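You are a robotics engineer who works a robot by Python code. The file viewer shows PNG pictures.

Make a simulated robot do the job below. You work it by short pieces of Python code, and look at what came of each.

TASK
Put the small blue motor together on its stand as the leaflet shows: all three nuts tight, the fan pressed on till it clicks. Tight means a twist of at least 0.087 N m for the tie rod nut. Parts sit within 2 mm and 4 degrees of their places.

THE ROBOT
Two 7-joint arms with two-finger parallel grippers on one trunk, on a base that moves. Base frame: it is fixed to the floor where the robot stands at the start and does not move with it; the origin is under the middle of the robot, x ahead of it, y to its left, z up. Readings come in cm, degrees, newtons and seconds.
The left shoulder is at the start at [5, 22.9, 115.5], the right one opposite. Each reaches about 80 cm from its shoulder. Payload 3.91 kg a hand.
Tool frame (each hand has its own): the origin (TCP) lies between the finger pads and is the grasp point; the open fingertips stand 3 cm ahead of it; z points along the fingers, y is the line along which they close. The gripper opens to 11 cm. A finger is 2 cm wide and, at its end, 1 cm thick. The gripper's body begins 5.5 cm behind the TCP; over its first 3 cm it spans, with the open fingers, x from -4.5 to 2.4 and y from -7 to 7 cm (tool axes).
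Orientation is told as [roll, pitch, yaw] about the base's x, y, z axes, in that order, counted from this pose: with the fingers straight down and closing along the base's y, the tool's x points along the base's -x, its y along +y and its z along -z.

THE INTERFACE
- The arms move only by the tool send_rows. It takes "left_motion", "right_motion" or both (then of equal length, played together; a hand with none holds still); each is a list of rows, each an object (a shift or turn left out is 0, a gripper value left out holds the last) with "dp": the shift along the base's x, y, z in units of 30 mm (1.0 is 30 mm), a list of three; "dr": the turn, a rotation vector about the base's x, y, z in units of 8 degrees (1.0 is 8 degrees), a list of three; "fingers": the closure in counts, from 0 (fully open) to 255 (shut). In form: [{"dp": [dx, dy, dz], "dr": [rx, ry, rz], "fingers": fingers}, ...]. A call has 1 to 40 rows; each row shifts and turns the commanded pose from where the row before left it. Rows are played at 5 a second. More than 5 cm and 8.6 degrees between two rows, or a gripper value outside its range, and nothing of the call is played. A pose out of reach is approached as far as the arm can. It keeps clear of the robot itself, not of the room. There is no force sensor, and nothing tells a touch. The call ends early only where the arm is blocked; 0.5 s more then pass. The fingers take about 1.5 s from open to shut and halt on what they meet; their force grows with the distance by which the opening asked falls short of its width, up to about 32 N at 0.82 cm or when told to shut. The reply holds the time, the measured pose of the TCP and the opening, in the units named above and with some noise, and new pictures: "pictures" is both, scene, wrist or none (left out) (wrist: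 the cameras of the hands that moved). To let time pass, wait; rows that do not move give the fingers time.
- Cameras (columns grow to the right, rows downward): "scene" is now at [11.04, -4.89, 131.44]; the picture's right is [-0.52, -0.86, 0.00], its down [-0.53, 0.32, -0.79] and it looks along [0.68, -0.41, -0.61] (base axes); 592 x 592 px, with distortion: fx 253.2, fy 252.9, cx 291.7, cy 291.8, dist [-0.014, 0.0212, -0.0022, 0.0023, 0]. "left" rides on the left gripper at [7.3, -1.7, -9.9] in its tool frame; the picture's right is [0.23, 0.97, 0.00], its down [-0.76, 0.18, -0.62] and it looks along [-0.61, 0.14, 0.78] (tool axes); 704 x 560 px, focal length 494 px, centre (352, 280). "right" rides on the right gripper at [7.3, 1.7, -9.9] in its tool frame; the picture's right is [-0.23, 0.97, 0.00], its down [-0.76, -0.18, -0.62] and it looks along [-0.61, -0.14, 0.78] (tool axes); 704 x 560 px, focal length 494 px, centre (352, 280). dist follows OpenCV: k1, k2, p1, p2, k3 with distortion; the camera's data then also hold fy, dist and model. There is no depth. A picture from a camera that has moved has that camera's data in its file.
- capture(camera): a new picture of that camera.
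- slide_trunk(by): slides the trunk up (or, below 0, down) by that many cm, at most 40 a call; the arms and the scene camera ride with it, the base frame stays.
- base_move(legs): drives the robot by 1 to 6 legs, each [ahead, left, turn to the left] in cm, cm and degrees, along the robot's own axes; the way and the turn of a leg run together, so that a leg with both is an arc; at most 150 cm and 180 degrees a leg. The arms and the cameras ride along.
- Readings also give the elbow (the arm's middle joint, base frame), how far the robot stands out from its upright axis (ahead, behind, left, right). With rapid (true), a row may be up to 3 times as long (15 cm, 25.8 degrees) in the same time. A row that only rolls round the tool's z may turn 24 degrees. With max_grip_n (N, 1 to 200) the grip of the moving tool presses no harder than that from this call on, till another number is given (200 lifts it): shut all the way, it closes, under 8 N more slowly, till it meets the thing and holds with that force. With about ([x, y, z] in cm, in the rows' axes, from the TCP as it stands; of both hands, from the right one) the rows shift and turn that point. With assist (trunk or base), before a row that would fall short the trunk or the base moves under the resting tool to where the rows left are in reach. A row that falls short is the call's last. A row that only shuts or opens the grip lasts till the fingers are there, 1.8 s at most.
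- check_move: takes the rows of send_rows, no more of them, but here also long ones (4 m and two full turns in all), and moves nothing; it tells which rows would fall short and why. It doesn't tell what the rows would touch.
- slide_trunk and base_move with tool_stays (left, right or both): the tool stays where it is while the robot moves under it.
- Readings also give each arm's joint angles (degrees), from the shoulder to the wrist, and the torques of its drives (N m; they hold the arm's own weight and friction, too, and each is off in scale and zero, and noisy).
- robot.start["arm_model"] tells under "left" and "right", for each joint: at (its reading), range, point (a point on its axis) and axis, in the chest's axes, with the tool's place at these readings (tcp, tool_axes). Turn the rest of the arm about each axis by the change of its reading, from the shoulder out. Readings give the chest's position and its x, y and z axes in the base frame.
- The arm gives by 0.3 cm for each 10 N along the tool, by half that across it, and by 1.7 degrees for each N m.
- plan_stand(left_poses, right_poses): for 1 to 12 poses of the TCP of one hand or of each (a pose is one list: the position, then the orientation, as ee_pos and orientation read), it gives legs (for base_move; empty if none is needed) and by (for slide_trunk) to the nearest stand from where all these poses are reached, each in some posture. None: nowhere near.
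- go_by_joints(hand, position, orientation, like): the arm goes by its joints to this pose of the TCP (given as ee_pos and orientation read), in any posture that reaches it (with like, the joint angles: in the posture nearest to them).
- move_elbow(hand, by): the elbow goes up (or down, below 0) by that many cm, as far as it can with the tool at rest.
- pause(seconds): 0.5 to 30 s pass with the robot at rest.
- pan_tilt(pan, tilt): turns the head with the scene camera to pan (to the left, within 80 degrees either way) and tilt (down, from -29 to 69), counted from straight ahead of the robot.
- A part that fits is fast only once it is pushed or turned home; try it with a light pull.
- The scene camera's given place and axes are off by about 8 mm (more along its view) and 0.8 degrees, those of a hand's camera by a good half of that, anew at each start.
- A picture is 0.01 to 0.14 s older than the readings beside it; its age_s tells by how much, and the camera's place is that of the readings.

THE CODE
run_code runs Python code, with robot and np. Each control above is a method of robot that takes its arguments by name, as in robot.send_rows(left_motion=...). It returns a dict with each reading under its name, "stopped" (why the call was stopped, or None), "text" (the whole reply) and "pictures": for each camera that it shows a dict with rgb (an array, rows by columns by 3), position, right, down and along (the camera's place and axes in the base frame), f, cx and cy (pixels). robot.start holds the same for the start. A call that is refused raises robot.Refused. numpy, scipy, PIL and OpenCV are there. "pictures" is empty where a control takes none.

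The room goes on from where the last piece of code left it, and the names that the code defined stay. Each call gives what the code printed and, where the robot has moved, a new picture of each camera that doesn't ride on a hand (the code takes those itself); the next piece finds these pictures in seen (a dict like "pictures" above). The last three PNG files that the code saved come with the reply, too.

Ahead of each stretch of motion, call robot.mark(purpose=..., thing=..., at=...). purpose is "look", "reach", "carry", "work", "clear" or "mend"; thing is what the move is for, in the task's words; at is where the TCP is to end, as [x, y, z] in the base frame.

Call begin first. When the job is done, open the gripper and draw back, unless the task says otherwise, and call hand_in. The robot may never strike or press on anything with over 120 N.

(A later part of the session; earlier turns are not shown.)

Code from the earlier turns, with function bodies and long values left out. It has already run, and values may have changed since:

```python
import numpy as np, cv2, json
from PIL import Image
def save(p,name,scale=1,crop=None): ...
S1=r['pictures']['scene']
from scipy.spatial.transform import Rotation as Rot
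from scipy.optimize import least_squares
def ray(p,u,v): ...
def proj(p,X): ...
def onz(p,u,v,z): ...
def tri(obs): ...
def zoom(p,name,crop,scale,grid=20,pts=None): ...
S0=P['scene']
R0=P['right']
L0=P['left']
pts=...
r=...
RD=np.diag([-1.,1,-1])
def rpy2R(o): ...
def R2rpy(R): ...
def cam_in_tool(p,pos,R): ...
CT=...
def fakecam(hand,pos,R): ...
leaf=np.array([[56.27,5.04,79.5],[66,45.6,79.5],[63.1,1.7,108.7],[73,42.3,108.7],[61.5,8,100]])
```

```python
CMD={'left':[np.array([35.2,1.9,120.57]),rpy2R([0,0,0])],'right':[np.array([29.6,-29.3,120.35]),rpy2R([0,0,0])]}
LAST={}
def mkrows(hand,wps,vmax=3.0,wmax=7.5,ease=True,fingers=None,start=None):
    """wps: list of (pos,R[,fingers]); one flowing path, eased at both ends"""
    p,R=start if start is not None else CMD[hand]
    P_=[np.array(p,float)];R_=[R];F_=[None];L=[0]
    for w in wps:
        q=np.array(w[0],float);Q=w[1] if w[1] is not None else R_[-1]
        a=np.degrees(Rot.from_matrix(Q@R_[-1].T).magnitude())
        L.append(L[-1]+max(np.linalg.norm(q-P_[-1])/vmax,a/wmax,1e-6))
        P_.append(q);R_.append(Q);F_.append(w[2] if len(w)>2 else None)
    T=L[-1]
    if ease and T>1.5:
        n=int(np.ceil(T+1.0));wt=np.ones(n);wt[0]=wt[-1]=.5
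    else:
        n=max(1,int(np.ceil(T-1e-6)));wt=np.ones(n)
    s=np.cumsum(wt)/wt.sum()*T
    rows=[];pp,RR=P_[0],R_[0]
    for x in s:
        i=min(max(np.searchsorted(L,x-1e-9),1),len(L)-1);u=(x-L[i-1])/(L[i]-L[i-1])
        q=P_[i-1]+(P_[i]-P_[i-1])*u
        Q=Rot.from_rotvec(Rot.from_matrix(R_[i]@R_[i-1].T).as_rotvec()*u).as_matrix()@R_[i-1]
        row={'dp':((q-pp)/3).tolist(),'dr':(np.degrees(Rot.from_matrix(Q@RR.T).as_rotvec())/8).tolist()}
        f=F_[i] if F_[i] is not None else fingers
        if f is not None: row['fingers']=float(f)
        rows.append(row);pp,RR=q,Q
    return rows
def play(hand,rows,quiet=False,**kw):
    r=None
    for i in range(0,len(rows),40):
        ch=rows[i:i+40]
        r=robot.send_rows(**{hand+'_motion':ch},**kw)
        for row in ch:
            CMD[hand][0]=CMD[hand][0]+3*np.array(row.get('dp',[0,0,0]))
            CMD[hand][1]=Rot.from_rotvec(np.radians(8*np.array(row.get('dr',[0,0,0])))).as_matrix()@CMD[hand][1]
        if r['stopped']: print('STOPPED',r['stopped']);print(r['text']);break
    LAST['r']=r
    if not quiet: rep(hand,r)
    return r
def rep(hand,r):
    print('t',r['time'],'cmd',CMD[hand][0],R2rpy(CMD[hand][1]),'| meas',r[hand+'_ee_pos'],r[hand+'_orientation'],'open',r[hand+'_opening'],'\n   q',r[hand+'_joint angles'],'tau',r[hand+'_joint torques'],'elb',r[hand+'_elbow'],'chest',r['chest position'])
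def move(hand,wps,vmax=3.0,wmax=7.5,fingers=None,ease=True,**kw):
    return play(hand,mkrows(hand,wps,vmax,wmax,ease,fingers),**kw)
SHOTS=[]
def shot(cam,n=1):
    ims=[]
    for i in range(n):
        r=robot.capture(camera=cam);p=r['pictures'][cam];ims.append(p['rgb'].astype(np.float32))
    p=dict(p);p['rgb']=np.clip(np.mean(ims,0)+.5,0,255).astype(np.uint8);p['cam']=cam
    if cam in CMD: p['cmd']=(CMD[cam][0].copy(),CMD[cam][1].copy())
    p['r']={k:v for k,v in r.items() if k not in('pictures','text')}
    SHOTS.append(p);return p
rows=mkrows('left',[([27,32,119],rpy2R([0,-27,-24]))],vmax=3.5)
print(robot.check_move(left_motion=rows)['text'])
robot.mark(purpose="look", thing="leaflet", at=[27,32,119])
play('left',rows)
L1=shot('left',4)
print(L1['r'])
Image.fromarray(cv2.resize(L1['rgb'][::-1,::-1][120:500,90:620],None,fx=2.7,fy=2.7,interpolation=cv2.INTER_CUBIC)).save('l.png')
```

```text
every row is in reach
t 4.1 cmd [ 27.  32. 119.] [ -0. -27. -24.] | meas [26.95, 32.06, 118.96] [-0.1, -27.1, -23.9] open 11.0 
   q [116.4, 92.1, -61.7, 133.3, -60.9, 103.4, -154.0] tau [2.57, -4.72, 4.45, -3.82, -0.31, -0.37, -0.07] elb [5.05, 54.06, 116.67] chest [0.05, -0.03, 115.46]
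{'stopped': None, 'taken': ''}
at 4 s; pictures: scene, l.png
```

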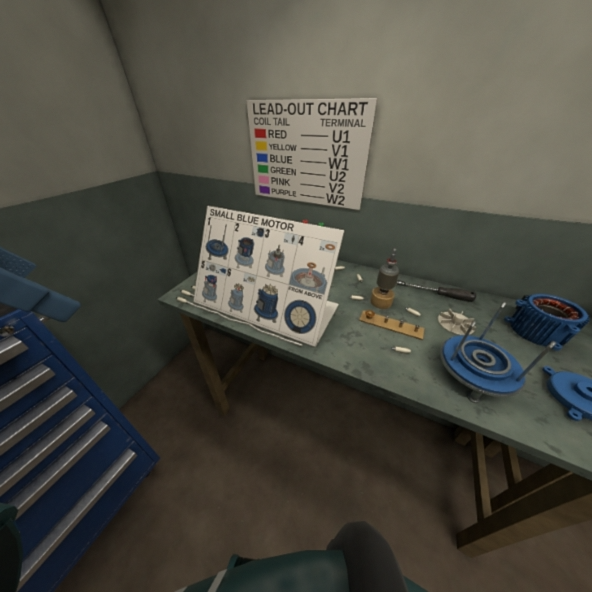

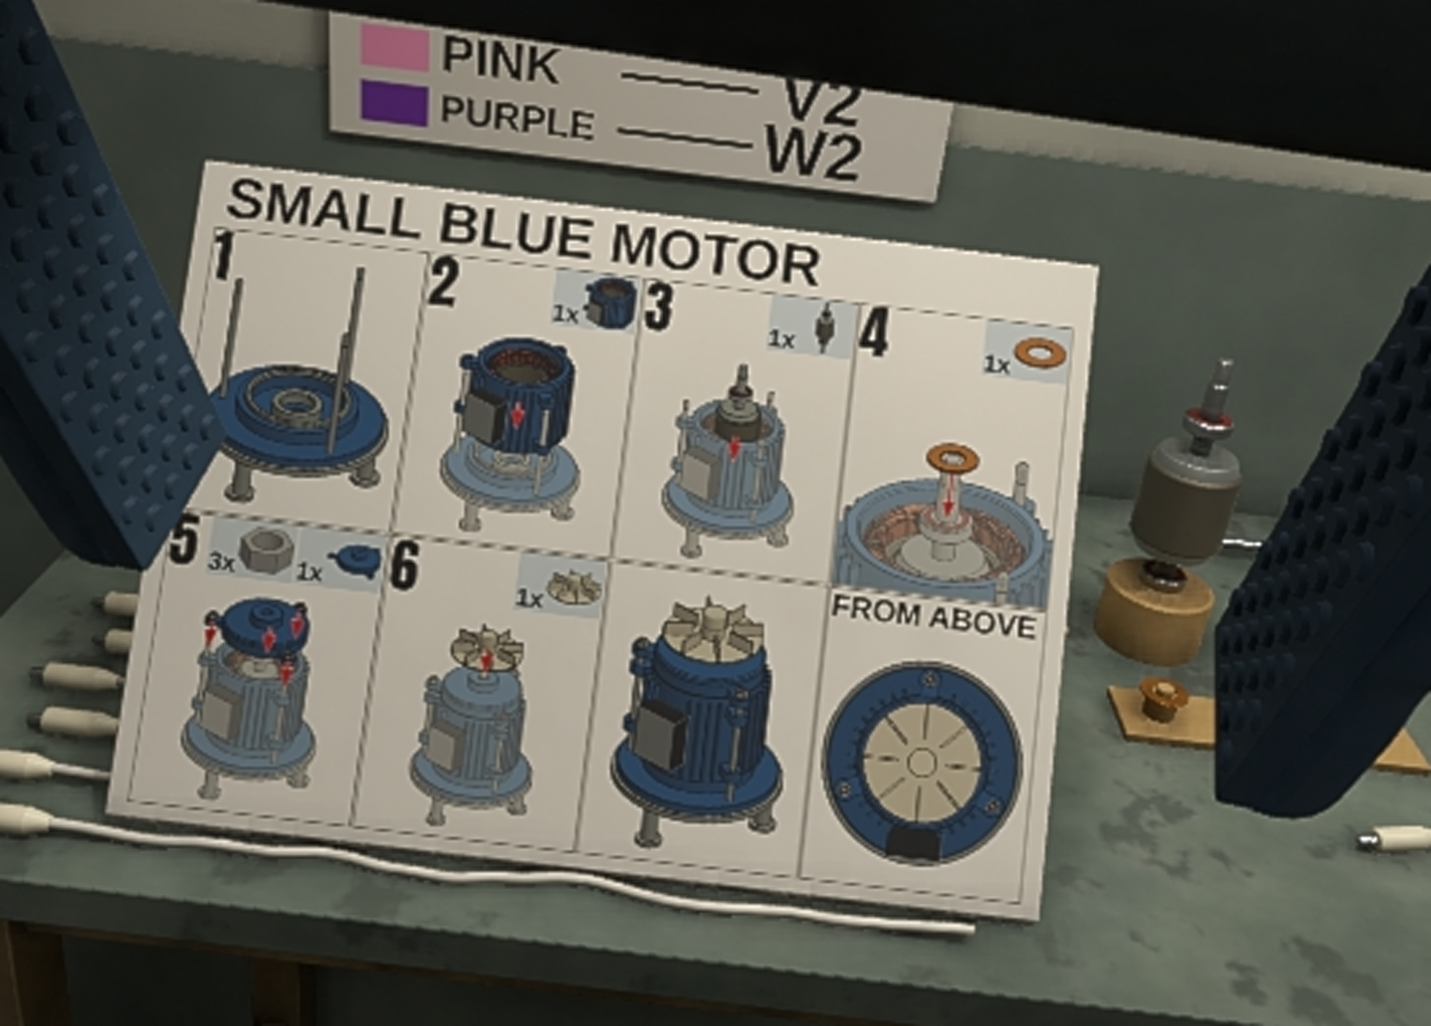

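```python
S2=shot('scene',4)
robot.mark(purpose="reach", thing="stator housing", at=[58,-38,120.4])
r=robot.base_move(legs=[[22.7,0.2,-14.3]])
print(r['text'])
r=robot.pan_tilt(pan=-22,tilt=48)
S3=shot('scene',4);R1=shot('right',4);L2=shot('left',4)
for p in (S3,R1,L2): print({k:v for k,v in p.items() if k not in('rgb','cmd','r')})
save(R1,'r.png',2);save(S3,'s.png',2)
```

```text
time: 6.1
left_ee_pos: [56.37, 21.76, 118.89]
left_orientation: [-0.2, -26.9, -38.2]
left_opening: 11.0
left_joint angles: [116.4, 92.0, -61.7, 133.3, -60.9, 103.4, -153.8]
left_joint torques: [3.05, -4.66, 4.74, -3.93, -0.25, -0.26, -0.13]
left_elbow: [40.73, 48.47, 116.9]
right_ee_pos: [43.63, -38.32, 120.4]
right_orientation: [0.0, 0.0, -14.4]
right_opening: 10.98
right_joint angles: [2.2, 126.3, 29.9, 118.0, -43.0, 96.2, -140.0]
right_joint torques: [4.47, 6.57, 4.34, -3.87, 0.02, -0.03, -0.02]
right_elbow: [16.17, -50.39, 134.82]
trunk travel left (down, up): [-37.5, 12.8]
robot x, y, heading: [22.09, -2.35, -14.4]
stands out: [34.4, 29.5, 60.2, 54.8]
chest position: [22.21, -2.67, 115.55]
chest axes: [[0.9687, -0.2482, -0.0003], [0.2482, 0.9687, -0.0001], [0.0003, 0.0, 1.0]]
head pan, tilt: [12.0, 38.0]
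{'position': array([ 32.02,  -8.45, 129.85]), 'right': array([-0.59, -0.8 ,  0.  ]), 'down': array([-0.6 ,  0.44, -0.67]), 'along': array([ 0.54, -0.4 , -0.74]), 'f': 253.2, 'cx': 291.7, 'cy': 291.8, 'fy': 252.9, 'dist': array([-0.01,  0.02, -0.  ,  0.  ,  0.  ]), 'model': 'radial', 'age_s': 0.033, 'cam': 'scene'}
{'position': array([ 37.  , -34.78, 130.28]), 'right': array([ 0.46,  0.89, -0.  ]), 'down': array([ 0.69, -0.36,  0.62]), 'along': array([ 0.55, -0.29, -0.78]), 'f': 494.5, 'cx': 352.0, 'cy': 280.0, 'age_s': 0.027, 'cam': 'right'}
{'position': array([ 46.73,  27.32, 124.46]), 'right': array([ 0.44,  0.89, -0.11]), 'down': array([ 0.42, -0.1 ,  0.9 ]), 'along': array([ 0.79, -0.45, -0.42]), 'f': 494.5, 'cx': 352.0, 'cy': 280.0, 'age_s': 0.036, 'cam': 'left'}
at 7 s; pictures: scene, r.png, s.png
```

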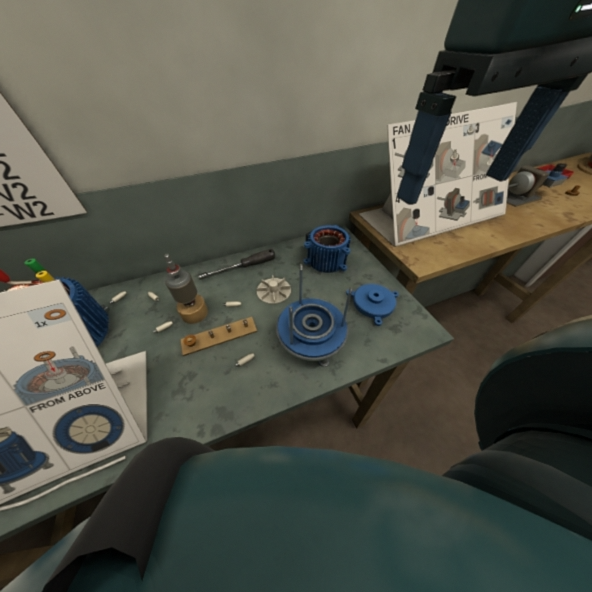

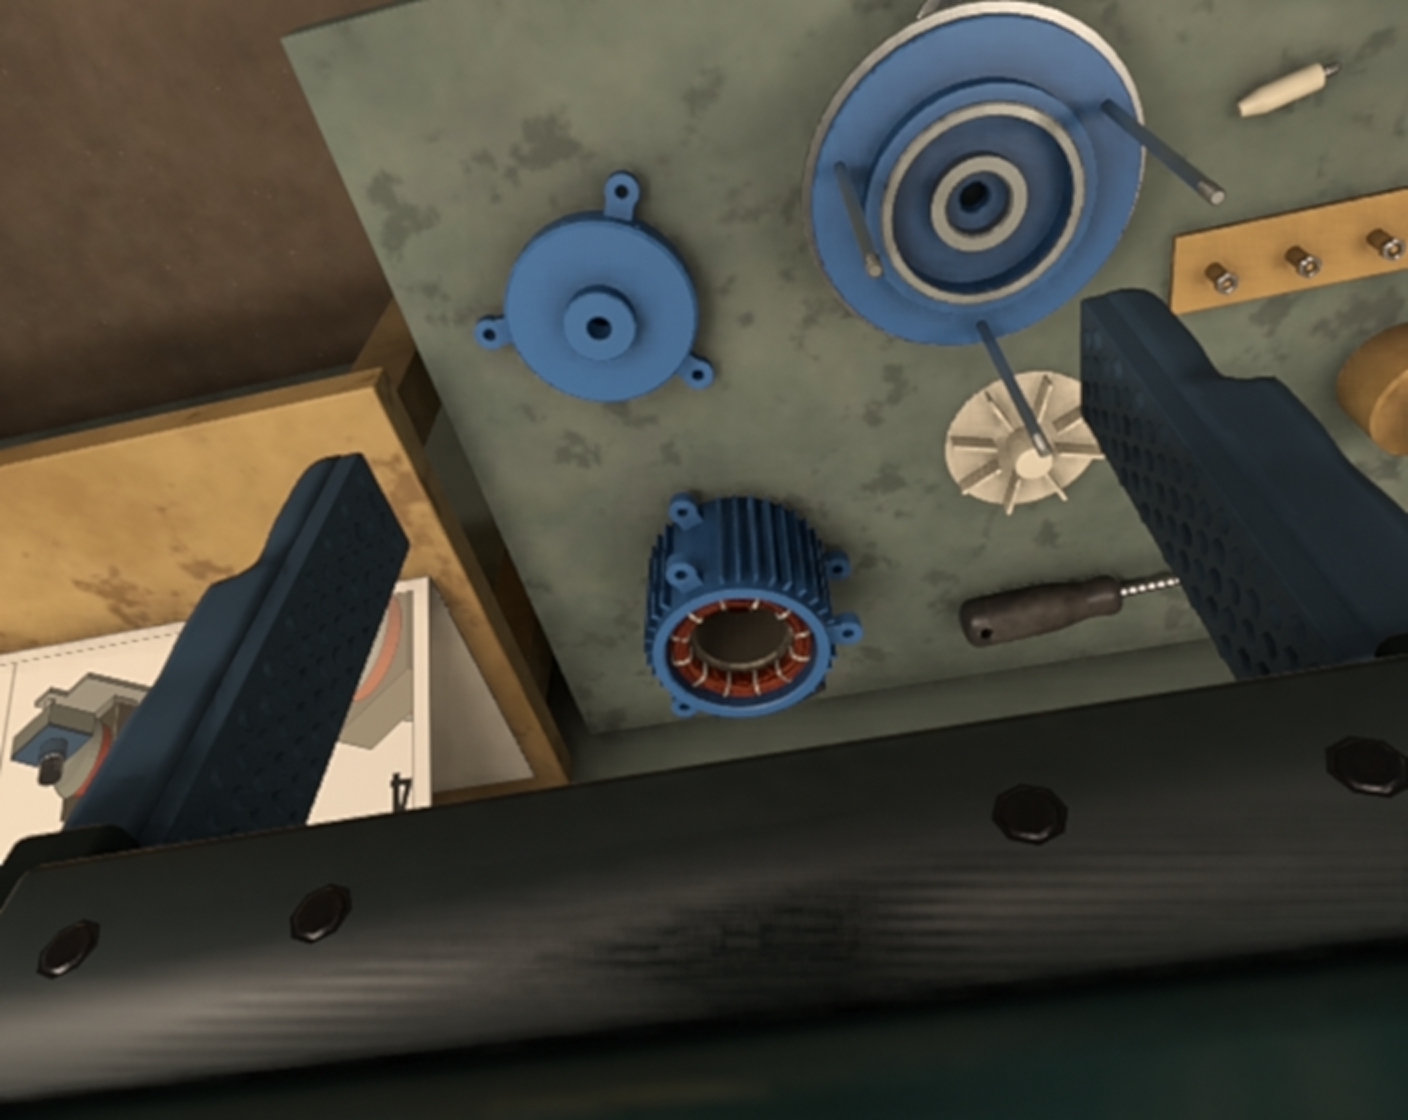

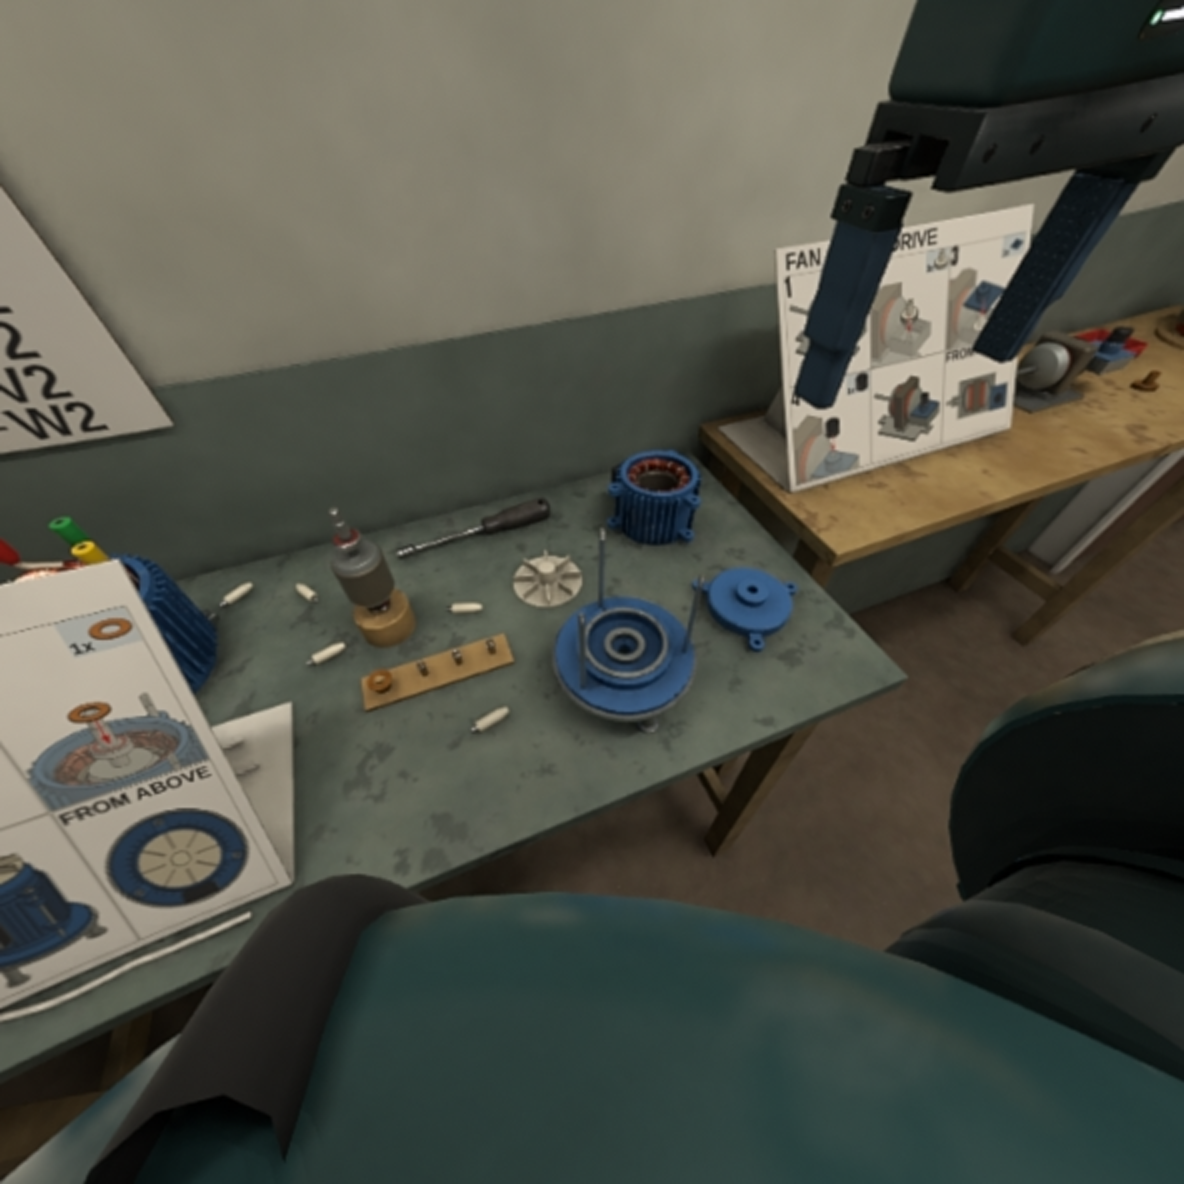

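```python
CMD['right']=[np.array([43.62,-38.36,120.42]),rpy2R([0,0,-14.37])]
CMD['left']=[np.array([56.37,21.76,118.95]),rpy2R([0,-27,-38.37])]
R1['cmd']=(CMD['right'][0].copy(),CMD['right'][1].copy())
zoom(R1,'a.png',(300,230,450,375),8,10)
zoom(R1,'b.png',(390,0,630,260),5,10)
zoom(R1,'c.png',(225,70,375,215),8,10)
t,Rc=CT['right']
pc=dict(position=t,right=Rc[:,0],down=Rc[:,1],along=Rc[:,2],f=494.5,cx=352.,cy=280.)
print(proj(pc,[[1,-5.49,3],[-1,-5.49,3],[1,5.49,3],[-1,5.49,3],[0,0,0],[0,0,3],[0,0,6],[0,0,10]]))
```

```text
[[162.81 214.36]
 [191.15 266.3 ]
 [538.83 133.69]
 [538.77 197.96]
 [347.89 267.17]
 [348.56 206.26]
 [349.04 162.17]
 [349.51 119.39]]
at 7 s; pictures: a.png, b.png, c.png
```

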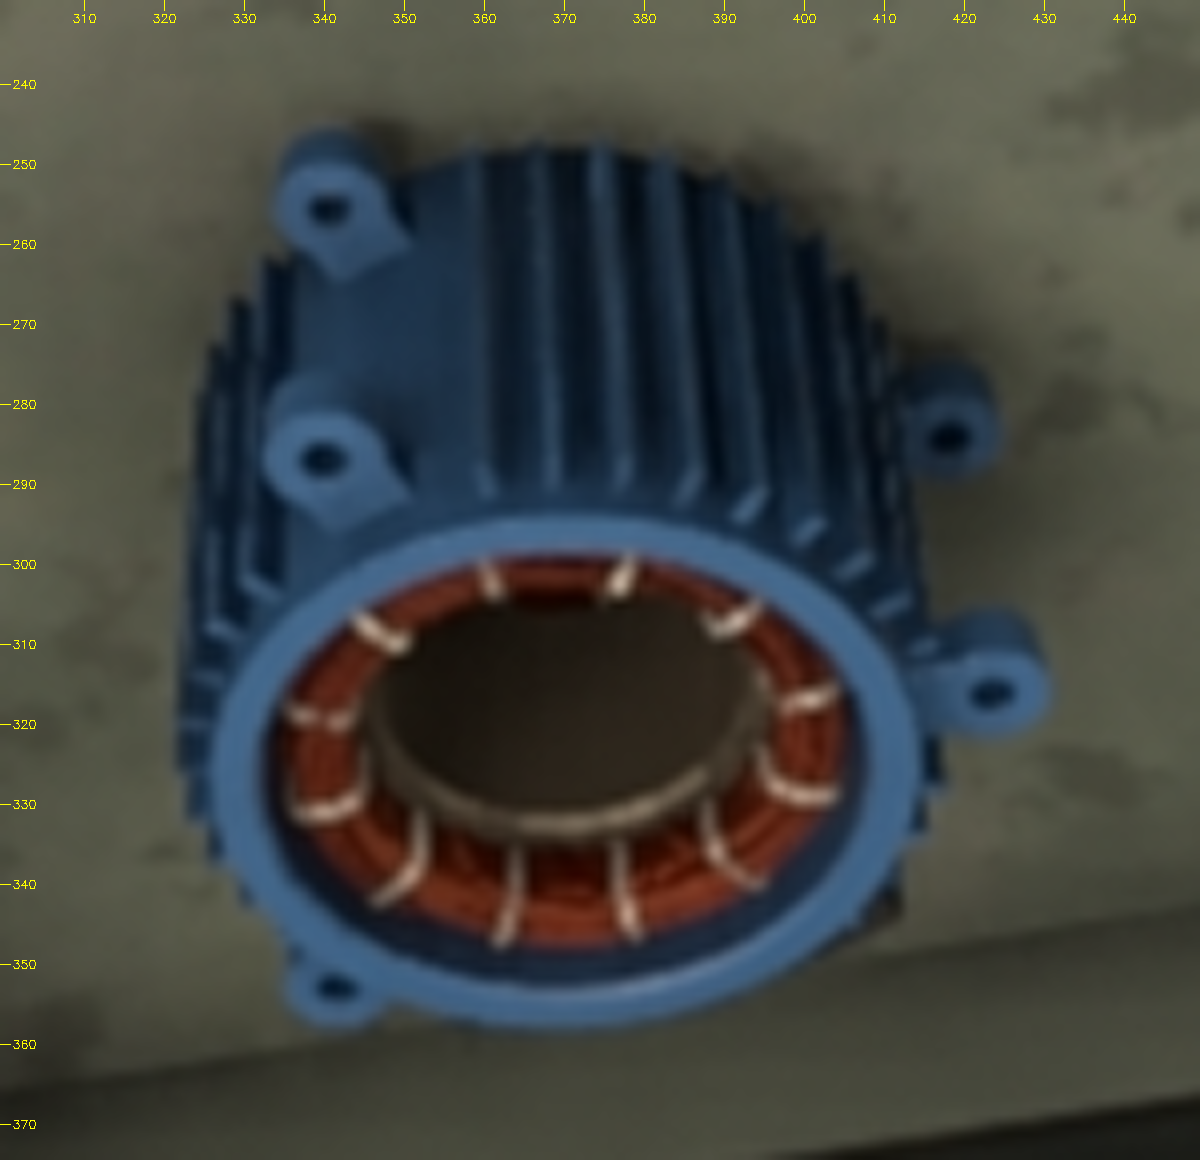

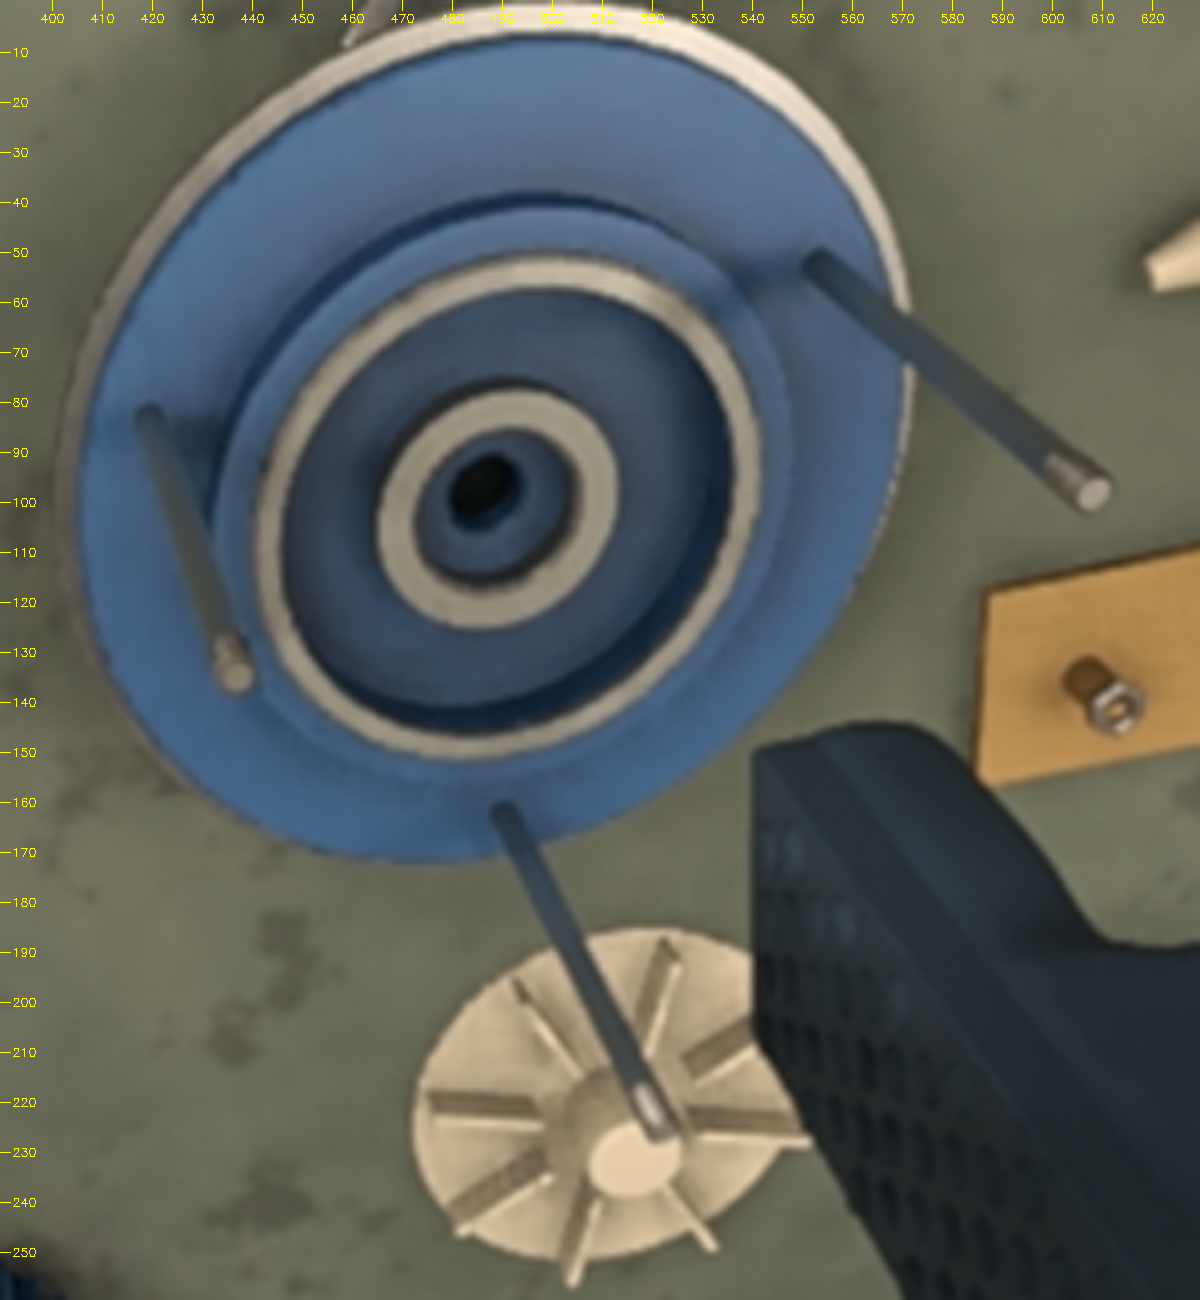

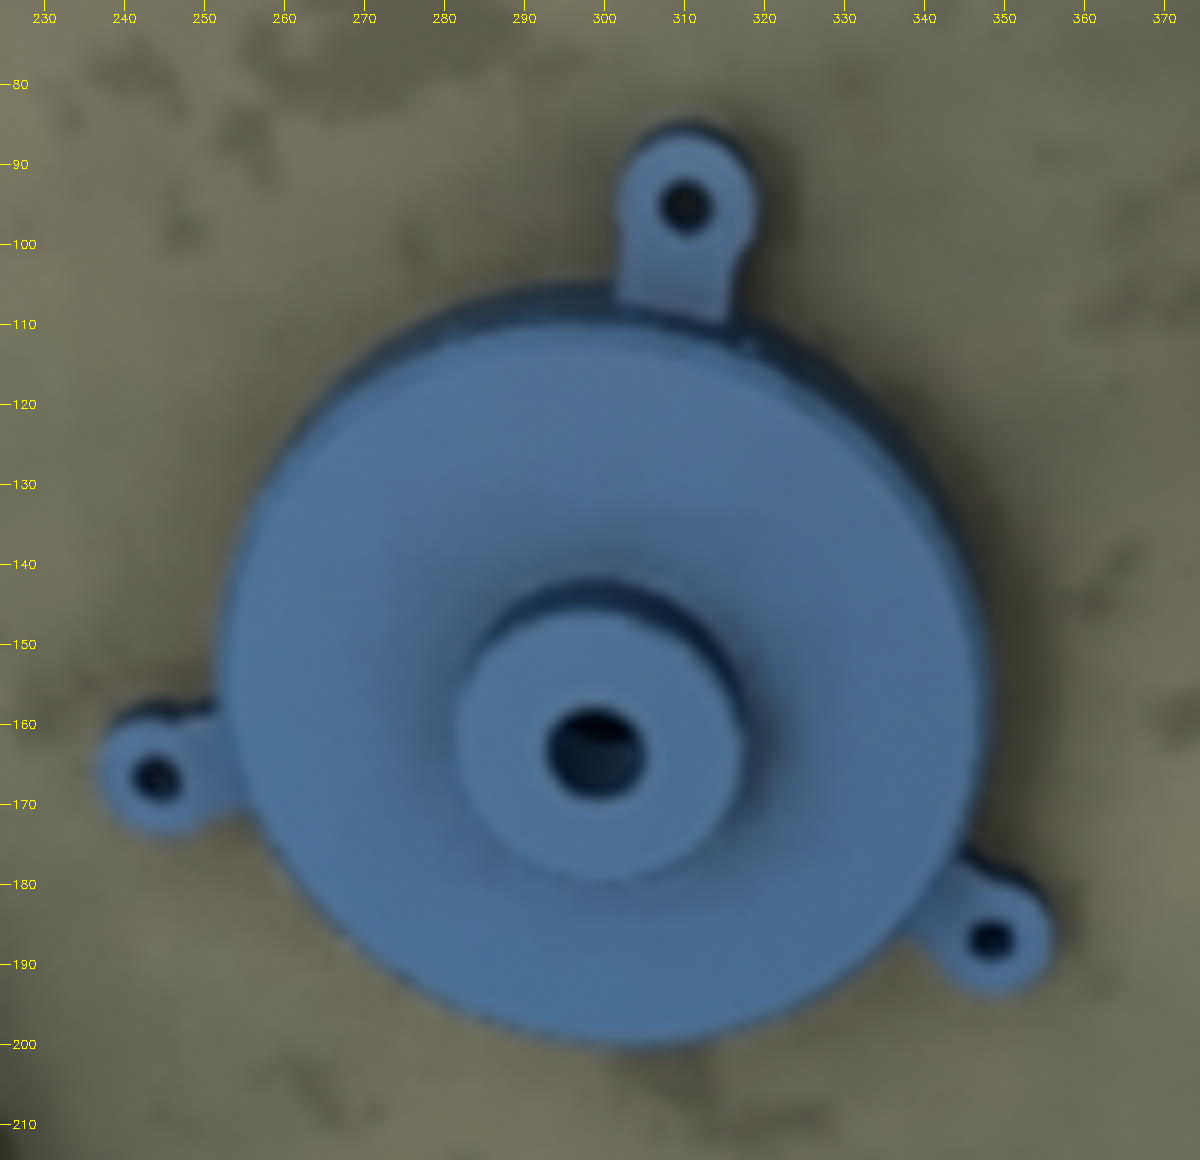

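```python
np.set_printoptions(precision=3,suppress=True,linewidth=160)
for i in range(3):
    p=robot.capture(camera='right')['pictures']['right'];print(p['position'],p['right']*100,p['down']*100)
OBS={
'rodA_top':[(R0,463.3,314),(R1,608,98)],
'rodB_top':[(R0,339.5,313),(R1,436.7,134.7)],
'rodA_bot':[(R0,445.5,244),(R1,553,52)],
'rodB_bot':[(R0,341,241.5),(R1,419.5,82.5)],
'rodC_bot':[(R0,387.7,304.5),(R1,490,162)],
'base_ctr':[(R0,392,267),(R1,489,101.3)],
'nut3':[(R0,483.7,301.5),(R1,613.3,141.5)],
'fan_top':[(R0,402.5,349.5),(R1,516.3,231.7)],
'sh_hole':[(R0,232,270),(R1,299.1,163.7)],
'sh_lug1':[(R0,252.7,220),(R1,310.3,95.2)],
'sh_lug2':[(R0,271.5,290.3),(R1,348.3,187)],
'st_Ctop':[(R0,247.5,372.5),(R1,339.8,286.8)],
'st_Cbot':[(R0,254.5,339.5),(R1,340.6,255.5)],
'st_Bbot':[(R0,316.5,371.5),(R1,418.2,284)],
'corner':[(R0,118,132),(R1,141,19)]}
X={}
for k,o in OBS.items():
    X[k],e=tri(o);print(k,X[k],np.array(e).tolist())
zt=X['st_Ctop'][2]
lugs=np.array([onz(R1,*q,zt) for q in [(341.5,353),(423.5,316),(339.8,286.8)]])
def circ3(p):
    A=np.c_[2*p[:,:2],np.ones(len(p))];s=np.linalg.lstsq(A,(p[:,:2]**2).sum(1),rcond=None)[0]
    return s[:2],np.sqrt(s[2]+s[:2]@s[:2])
def pattern(p):
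    c,r=circ3(p);a=np.degrees(np.arctan2(p[:,1]-c[1],p[:,0]-c[0]))%360
    print('ctr',c,'r',r,'ang',a,'gaps',(np.roll(a,-1)-a)%360);return c,r,a
pattern(lugs)
zb=X['rodA_bot'][2]
pattern(np.array([onz(R1,*q,zb) for q in [(553,52),(419.5,82.5),(490,162)]]))
zs=X['sh_lug1'][2]
pattern(np.array([onz(R1,*q,zs) for q in [(348.3,187),(310.3,95.2),(244.1,166.8)]]))
for yaw in (-180,):
    rows=mkrows('right',[([55,-42,114],rpy2R([0,0,-70])),([65,-48,108],rpy2R([0,0,-130])),([70.8,-50.3,100],rpy2R([0,0,yaw])),([70.8,-50.3,88],None)],vmax=4.5,wmax=8.5)
    print(len(rows),robot.check_move(right_motion=rows)['text'])
```

```text
[ 37.   -34.78 130.28] [46.21 88.68 -0.04] [ 69.39 -36.12  62.29]
[ 37.   -34.78 130.28] [46.21 88.68 -0.04] [ 69.39 -36.12  62.29]
[ 37.   -34.78 130.28] [46.21 88.68 -0.04] [ 69.39 -36.12  62.29]
rodA_top [ 55.086 -24.526  96.141] [[-0.0, -0.0], [-0.0, -0.0]]
rodB_top [ 52.046 -35.754  96.404] [[-1.0, -0.3], [1.3, 0.0]]
rodA_bot [ 54.894 -24.559  84.817] [[-0.7, -0.3], [0.9, 0.0]]
rodB_bot [ 51.914 -35.741  84.87 ] [[-0.4, -0.1], [0.5, -0.0]]
rodC_bot [ 62.255 -32.471  84.768] [[-0.7, -0.3], [0.9, 0.1]]
base_ctr [ 56.03  -30.832  85.706] [[-0.5, -0.2], [0.6, 0.0]]
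nut3 [ 67.855 -20.368  81.189] [[0.2, 0.1], [-0.4, -0.1]]
fan_top [ 73.877 -32.309  81.593] [[-0.5, -0.2], [0.6, 0.1]]
sh_hole [ 54.483 -50.062  82.514] [[-0.4, -0.1], [0.4, -0.1]]
sh_lug1 [ 49.492 -45.914  80.441] [[-0.5, -0.1], [0.6, -0.1]]
sh_lug2 [ 60.232 -47.3    80.381] [[-0.5, -0.1], [0.6, -0.1]]
st_Ctop [ 67.793 -52.323  87.027] [[-0.5, -0.1], [0.6, -0.1]]
st_Cbot [ 67.749 -52.318  81.026] [[-0.5, -0.1], [0.6, -0.1]]
st_Bbot [ 76.428 -45.694  80.856] [[-0.3, -0.1], [0.4, 0.0]]
corner [ 36.527 -56.508  79.315] [[-1.1, -0.1], [1.1, -0.2]]
ctr [ 74.174 -51.783] r 6.436377692000966 ang [300.102  70.773 185.375] gaps [130.672 114.602 114.727]
ctr [ 56.013 -30.9  ] r 6.3801371891336345 ang [100.463 229.956 344.972] gaps [129.493 115.016 115.491]
ctr [ 54.381 -50.079] r 6.405848722217176 ang [ 25.245 140.092 255.383] gaps [114.848 115.291 129.862]
24 right hand would fall short: row 22, 23, 24 (row 22: joint 1, 2 at its end (1 is at the shoulder); short by 3.3 cm and 0.0 degrees; another posture of the arm reaches the last pose; with assist the robot looks for a place from which the rows are in reach)
at 7 s; pictures: scene
```

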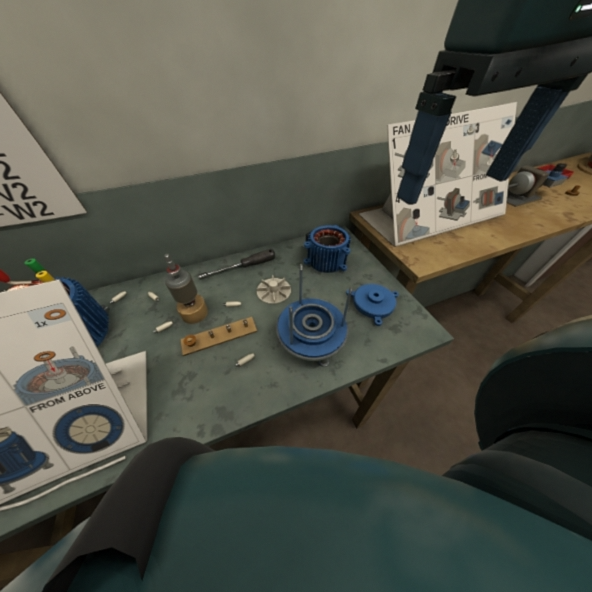

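```python
AM=robot.start['arm_model']
CH=[np.array([22.21,-2.67,115.55]),Rot.from_euler('z',-14.37,degrees=True).as_matrix()]
def fk(hand,q,full=False):
    m=AM[hand];R=np.eye(3);t=np.zeros(3);pts=[]
    for i in range(7):
        a=np.array(m['axis'][i]);a=a/np.linalg.norm(a);p=np.array(m['point'][i])
        pts.append(R@p+t)
        Ri=Rot.from_rotvec(a*np.radians(q[i]-m['at'][i])).as_matrix()
        t=t+R@(p-Ri@p);R=R@Ri
    pos=R@np.array(m['tcp'])+t;Rt=R@np.array(m['tool_axes']).T
    if full: return CH[0]+CH[1]@pos,CH[1]@Rt,np.array([CH[0]+CH[1]@x for x in pts])
    return CH[0]+CH[1]@pos,CH[1]@Rt
def ik(hand,pos,R,q0,w=0.002):
    lo,hi=np.array(AM[hand]['range']).T
    def f(q):
        p,Q=fk(hand,q);return np.r_[p-pos,np.degrees(Rot.from_matrix(Q@R.T).as_rotvec())*.3,w*(q-q0)]
    s=least_squares(f,np.clip(q0,lo+1,hi-1),bounds=(lo,hi))
    return s.x,np.linalg.norm(s.fun[:6])
print(fk('right',[2.2,126.3,29.9,118.0,-43.0,96.2,-140.0])[0])
q0=np.array([100,40,-60,70,-60,100,0.])
for name,pos,yaw in [('stator',[74.2,-51.8,87],185.4),('stator up',[74.2,-51.8,100],185.4),('over stand',[56,-30.9,108],-14.8),('on stand',[56,-30.9,93],-14.8),('rotor',[75.5,-11.5,96],-14),('rotor up',[75.5,-11.5,104],-14),('washer',[71.5,-8,84],-14),('fan',[73.9,-32.3,83],-14),('shield',[54.4,-50,84],-14),('rodB',[51.9,-35.8,99],-14)]:
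    for q00 in ([100,40,-60,70,-60,100,0.],[100,40,60,70,60,100,0.],[100,40,60,70,-60,100,0.]):
        q,e=ik('right',np.array(pos),rpy2R([0,0,yaw]),np.array(q00))
        if e<.3: print(name,q.round(0),round(e,2),'elbow',fk('right',q,True)[2][3].round(0))
        else: print(name,'-',round(e,2))
```

```text
[ 43.595 -38.369 120.4  ]
stator [ 80.  28. -89.  34. -92.  81. -14.] 0.0 elbow [ 45. -45. 111.]
stator [ 81.  -5.  92.  34.  93.  81. -49.] 0.0 elbow [ 51. -33. 111.]
stator [  66.   21.  -32.   34. -142.   94.  -21.] 0.0 elbow [ 46. -43. 105.]
stator up [ 93.  31. -87.  39. -92.  94. -12.] 0.0 elbow [ 45. -47. 117.]
stator up [ 93.  -8.  88.  39.  90.  94. -51.] 0.0 elbow [ 52. -32. 117.]
stator up [  77.   23.  -35.   39. -139.  109.  -18.] 0.0 elbow [ 46. -44. 111.]
over stand [  90.   47.  -68.  114.  -81.  110. -111.] 0.0 elbow [ 38. -52. 116.]
over stand - 7.13
over stand - 13.62
on stand [  82.   51.  -87.  117.  -96.   89. -113.] 0.0 elbow [ 36. -53. 113.]
on stand - 7.38
on stand - 7.38
rotor [  90.   -3.  -90.   55.  -90.   89. -123.] 0.0 elbow [ 52. -30. 115.]
rotor - 10.25
rotor [  76.   -6.  -63.   55. -119.  104. -127.] 0.0 elbow [ 52. -29. 109.]
rotor up [  97.   -4.  -86.   52.  -87.   97. -124.] 0.0 elbow [ 52. -30. 119.]
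rotor up - 10.51
rotor up [  84.   -8.  -59.   52. -116.  111. -127.] 0.0 elbow [ 52. -28. 113.]
washer [  79.   -4.  -99.   60.  -96.   78. -115.] 0.0 elbow [ 52. -30. 109.]
washer - 11.61
washer [  64.   -5.  -72.   60. -123.   93. -120.] 0.0 elbow [ 49. -28. 102.]
fan [  78.   22.  -94.   61.  -96.   77. -141.] 0.0 elbow [ 47. -43. 109.]
fan - 0.93
fan [ 49. -23.  27.  61. 144. 101. 169.] 0.01 elbow [ 46. -21.  98.]
shield [  72.   69.  -91.   99.  -99.   74. -149.] 0.0 elbow [ 26. -57. 112.]
shield [ 94. -23. 118.  99.  91.  63. 104.] 0.0 elbow [ 52. -23. 116.]
shield [ 50. -23.  62.  99. 125. 103. 117.] 0.01 elbow [ 46. -22.  97.]
rodB [  83.   63.  -77.  124.  -89.   98. -120.] 0.0 elbow [ 30. -56. 114.]
rodB - 3.94
rodB - 3.94
at 7 s; pictures: none, as the robot has not moved
```

```python
qc=np.array([2.2,126.3,29.9,118.0,-43.0,96.2,-140.0])
W=[([52,-32,112],-45),([64,-31,109],-100),([73,-41,104],-150),([74.2,-51.8,96],-174.6)]
q1,e=ik('right',np.array(W[0][0]),rpy2R([0,0,W[0][1]]),np.array([95,50,-75,115,-80,105,-90.]));print(q1,e)
for s in np.linspace(0,1,7):
    p,R,pts=fk('right',qc+(q1-qc)*s,True);print(p.round(1),R2rpy(R).round(0),pts[3].round(0))
tg=np.array([X['rodA_top'],X['rodB_top'],[62.25,-32.47,96.3],X['base_ctr'],X['sh_hole'],[74.2,-51.8,88],X['fan_top']])
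for pos,yaw in W:
    print(pos,yaw,proj(fakecam('right',pos,rpy2R([0,0,yaw])),tg).round(0).tolist())
```

```text
[101.04   53.089 -71.784 118.123 -70.417 110.166 -79.741] 0.00022708021290455082
[ 43.6 -38.4 120.4] [ -0.   0. -14.] [ 16. -50. 135.]
[ 41.5 -43.3 118.9] [  9.  -0. -31.] [ 12. -53. 129.]
[ 41.4 -45.  115.8] [ 16.   4. -41.] [ 12. -55. 122.]
[ 43.5 -43.8 112.8] [ 19.  10. -45.] [ 15. -57. 116.]
[ 46.8 -40.3 111.3] [ 17.  13. -45.] [ 22. -57. 114.]
[ 49.8 -35.9 111.2] [ 10.  10. -44.] [ 29. -56. 115.]
[ 52. -32. 112.] [  0.  -0. -45.] [ 35. -54. 120.]
[52, -32, 112] -45 [[499.0, -35.0], [314.0, 140.0], [499.0, 183.0], [410.0, 48.0], [271.0, 219.0], [436.0, 352.0], [561.0, 166.0]]
[64, -31, 109] -100 [[95.0, 37.0], [188.0, 261.0], [328.0, 141.0], [238.0, 90.0], [338.0, 278.0], [578.0, 260.0], [498.0, -20.0]]
[73, -41, 104] -150 [[-46.0, 365.0], [166.0, 437.0], [110.0, 302.0], [143.0, 262.0], [390.0, 307.0], [553.0, 114.0], [207.0, -21.0]]
[74.2, -51.8, 96] -174.6 [[-110.0, 609.0], [114.0, 624.0], [-62.0, 542.0], [79.0, 422.0], [364.0, 375.0], [349.0, 139.0], [-25.0, 144.0]]
at 7 s; pictures: none, as the robot has not moved
```

```python
W=[([48,-30,111],-35),([61,-26,108],-100),([73,-37,106],-160)]
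for pos,yaw in W:
    print(pos,yaw,proj(fakecam('right',pos,rpy2R([0,0,yaw])),tg).round(0).tolist())
q1,e=ik('right',np.array(W[0][0]),rpy2R([0,0,W[0][1]]),np.array([95,50,-75,115,-80,105,-90.]));print(q1,e)
for s in np.linspace(0,1,5):
    p,R,pts=fk('right',qc+(q1-qc)*s,True);print(p.round(1),R2rpy(R).round(0),pts[3].round(0))
robot.mark(purpose="reach", thing="stator housing", at=[74.2,-51.8,87])
r=robot.go_by_joints(hand='right',position=W[0][0],orientation=[0,0,W[0][1]],like=q1.round(1).tolist())
CMD['right']=[np.array(W[0][0],float),rpy2R([0,0,W[0][1]])]
rep('right',r)
R2=shot('right',4);save(R2,'r.png',2)
```

```text
[48, -30, 111] -35 [[531.0, 96.0], [336.0, 211.0], [494.0, 271.0], [426.0, 123.0], [260.0, 249.0], [399.0, 393.0], [537.0, 241.0]]
[61, -26, 108] -100 [[216.0, 125.0], [276.0, 318.0], [423.0, 214.0], [311.0, 145.0], [387.0, 313.0], [630.0, 302.0], [562.0, 41.0]]
[73, -37, 106] -160 [[113.0, 383.0], [294.0, 430.0], [241.0, 310.0], [245.0, 276.0], [474.0, 288.0], [624.0, 75.0], [277.0, 11.0]]
[100.789  55.064 -70.132 127.585 -66.631 108.278 -81.938] 0.0002689806354981139
[ 43.6 -38.4 120.4] [ -0.   0. -14.] [ 16. -50. 135.]
[ 40.7 -43.4 117. ] [ 12.   2. -35.] [ 11. -54. 125.]
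[ 42.3 -41.6 112.6] [ 19.   9. -40.] [ 15. -56. 117.]
[ 45.8 -35.7 110.8] [ 15.  10. -37.] [ 24. -57. 114.]
[ 48. -30. 111.] [ -0.   0. -35.] [ 34. -54. 120.]
t 11.1 cmd [ 48. -30. 111.] [  0.   0. -35.] | meas [48.07, -29.99, 111.04] [0.1, 0.1, -35.2] open 10.98 
   q [98.1, 54.4, -66.8, 127.4, -67.0, 110.1, -81.1] tau [8.16, -0.13, 5.2, -2.04, -0.01, -0.13, -0.04] elb [34.05, -54.0, 119.39] chest [22.24, -2.5, 115.42]
at 11 s; pictures: scene, r.png
```

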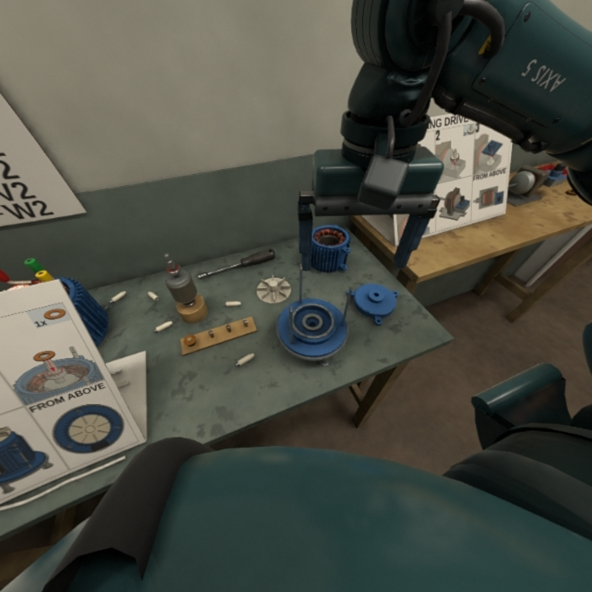

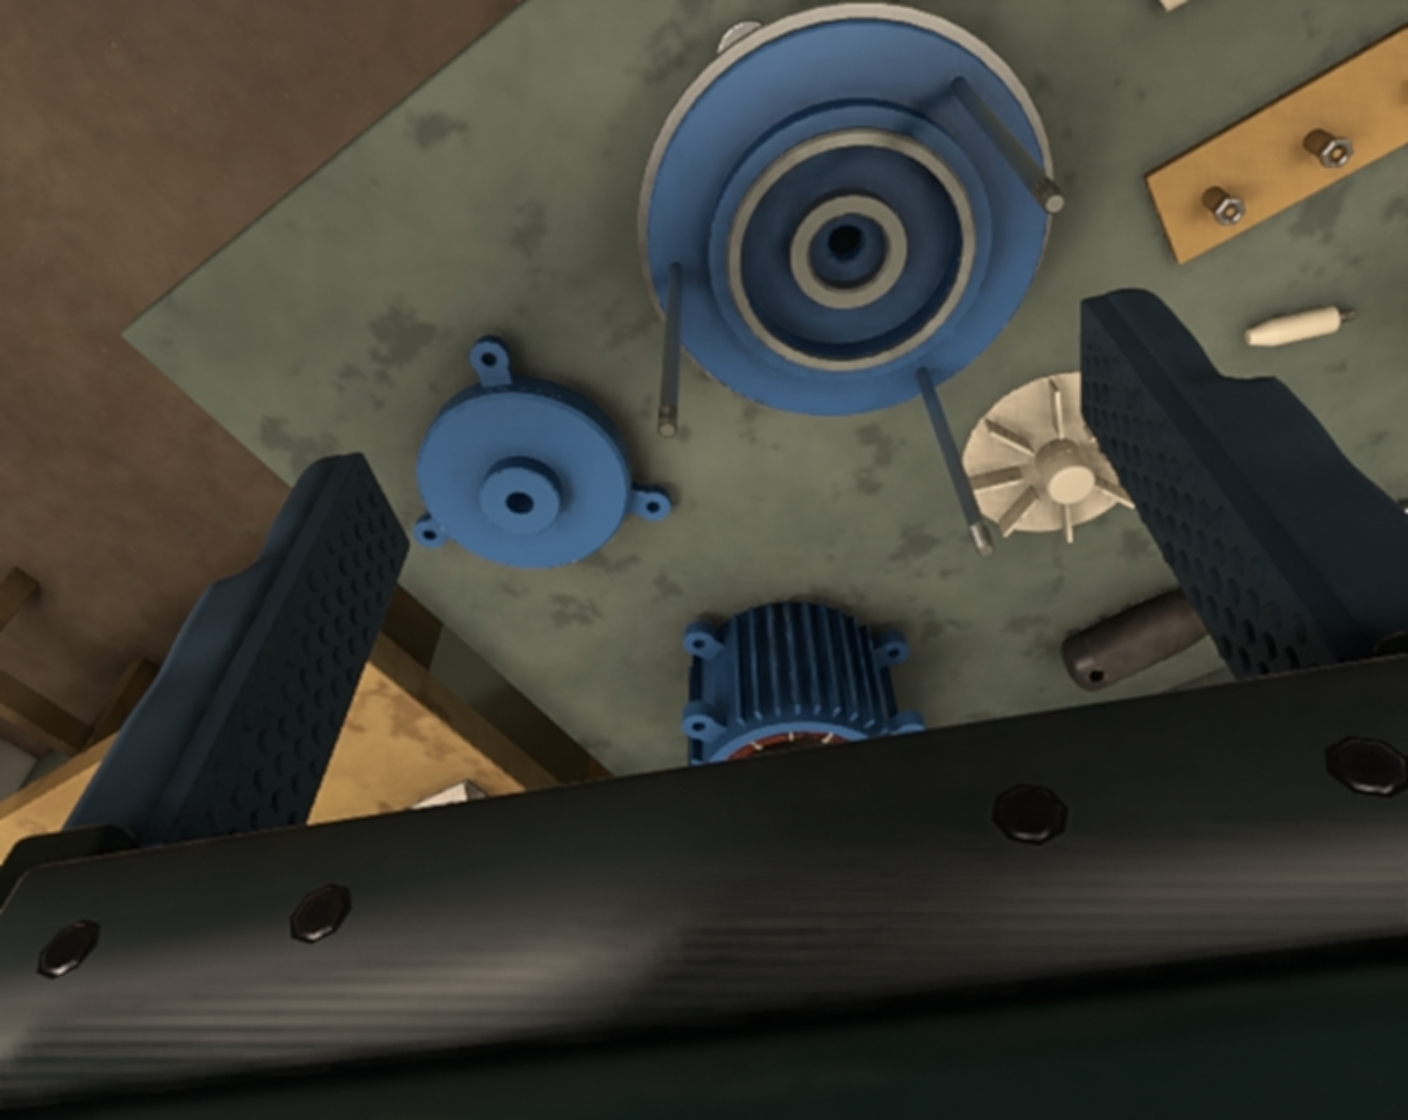

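```python
rows=mkrows('right',[(W[1][0],rpy2R([0,0,W[1][1]])),(W[2][0],rpy2R([0,0,W[2][1]])),([74.2,-51.8,98],rpy2R([0,0,-174.6])),([74.2,-51.8,87],None)])
print(robot.check_move(right_motion=rows[:40])['text'])
move('right',[(W[1][0],rpy2R([0,0,W[1][1]]))],wmax=8.4)
R3=shot('right',4);save(R3,'r3.png',2)
move('right',[(W[2][0],rpy2R([0,0,W[2][1]]))],wmax=8.4)
R4=shot('right',4);save(R4,'r4.png',2)
move('right',[([74.2,-51.8,100],rpy2R([0,0,-174.6]))],wmax=8.4)
R5=shot('right',4);save(R5,'r5.png',2)
```

```text
every row is in reach
t 13.4 cmd [ 61. -26. 108.] [   0.    0. -100.] | meas [61.06, -25.98, 108.18] [-0.2, 0.0, -99.9] open 10.98 
   q [103.2, 36.1, -85.5, 102.3, -76.6, 99.8, -26.7] tau [11.84, 0.12, 6.64, -1.02, -0.03, -0.09, 0.08] elb [41.83, -48.43, 121.58] chest [22.24, -2.5, 115.46]
t 15.7 cmd [ 73. -37. 106.] [   0.    0. -160.] | meas [72.97, -37.19, 106.15] [-0.1, 0.1, -160.0] open 10.98 
   q [101.4, 29.8, -92.2, 65.0, -82.3, 97.4, 1.2] tau [14.74, -0.35, 6.15, -0.25, 0.05, 0.0, 0.05] elb [44.68, -45.98, 120.86] chest [22.28, -2.62, 115.41]
t 17.4 cmd [ 74.2 -51.8 100. ] [   0.     0.  -174.6] | meas [74.18, -51.91, 99.93] [0.0, 0.2, -174.6] open 10.98 
   q [94.8, 31.3, -94.0, 39.9, -86.2, 92.0, -11.4] tau [15.99, -0.19, 3.96, 0.09, -0.09, -0.15, 0.06] elb [44.25, -46.87, 117.61] chest [22.26, -2.64, 115.41]
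at 17 s; pictures: scene, r3.png, r4.png, r5.png
```

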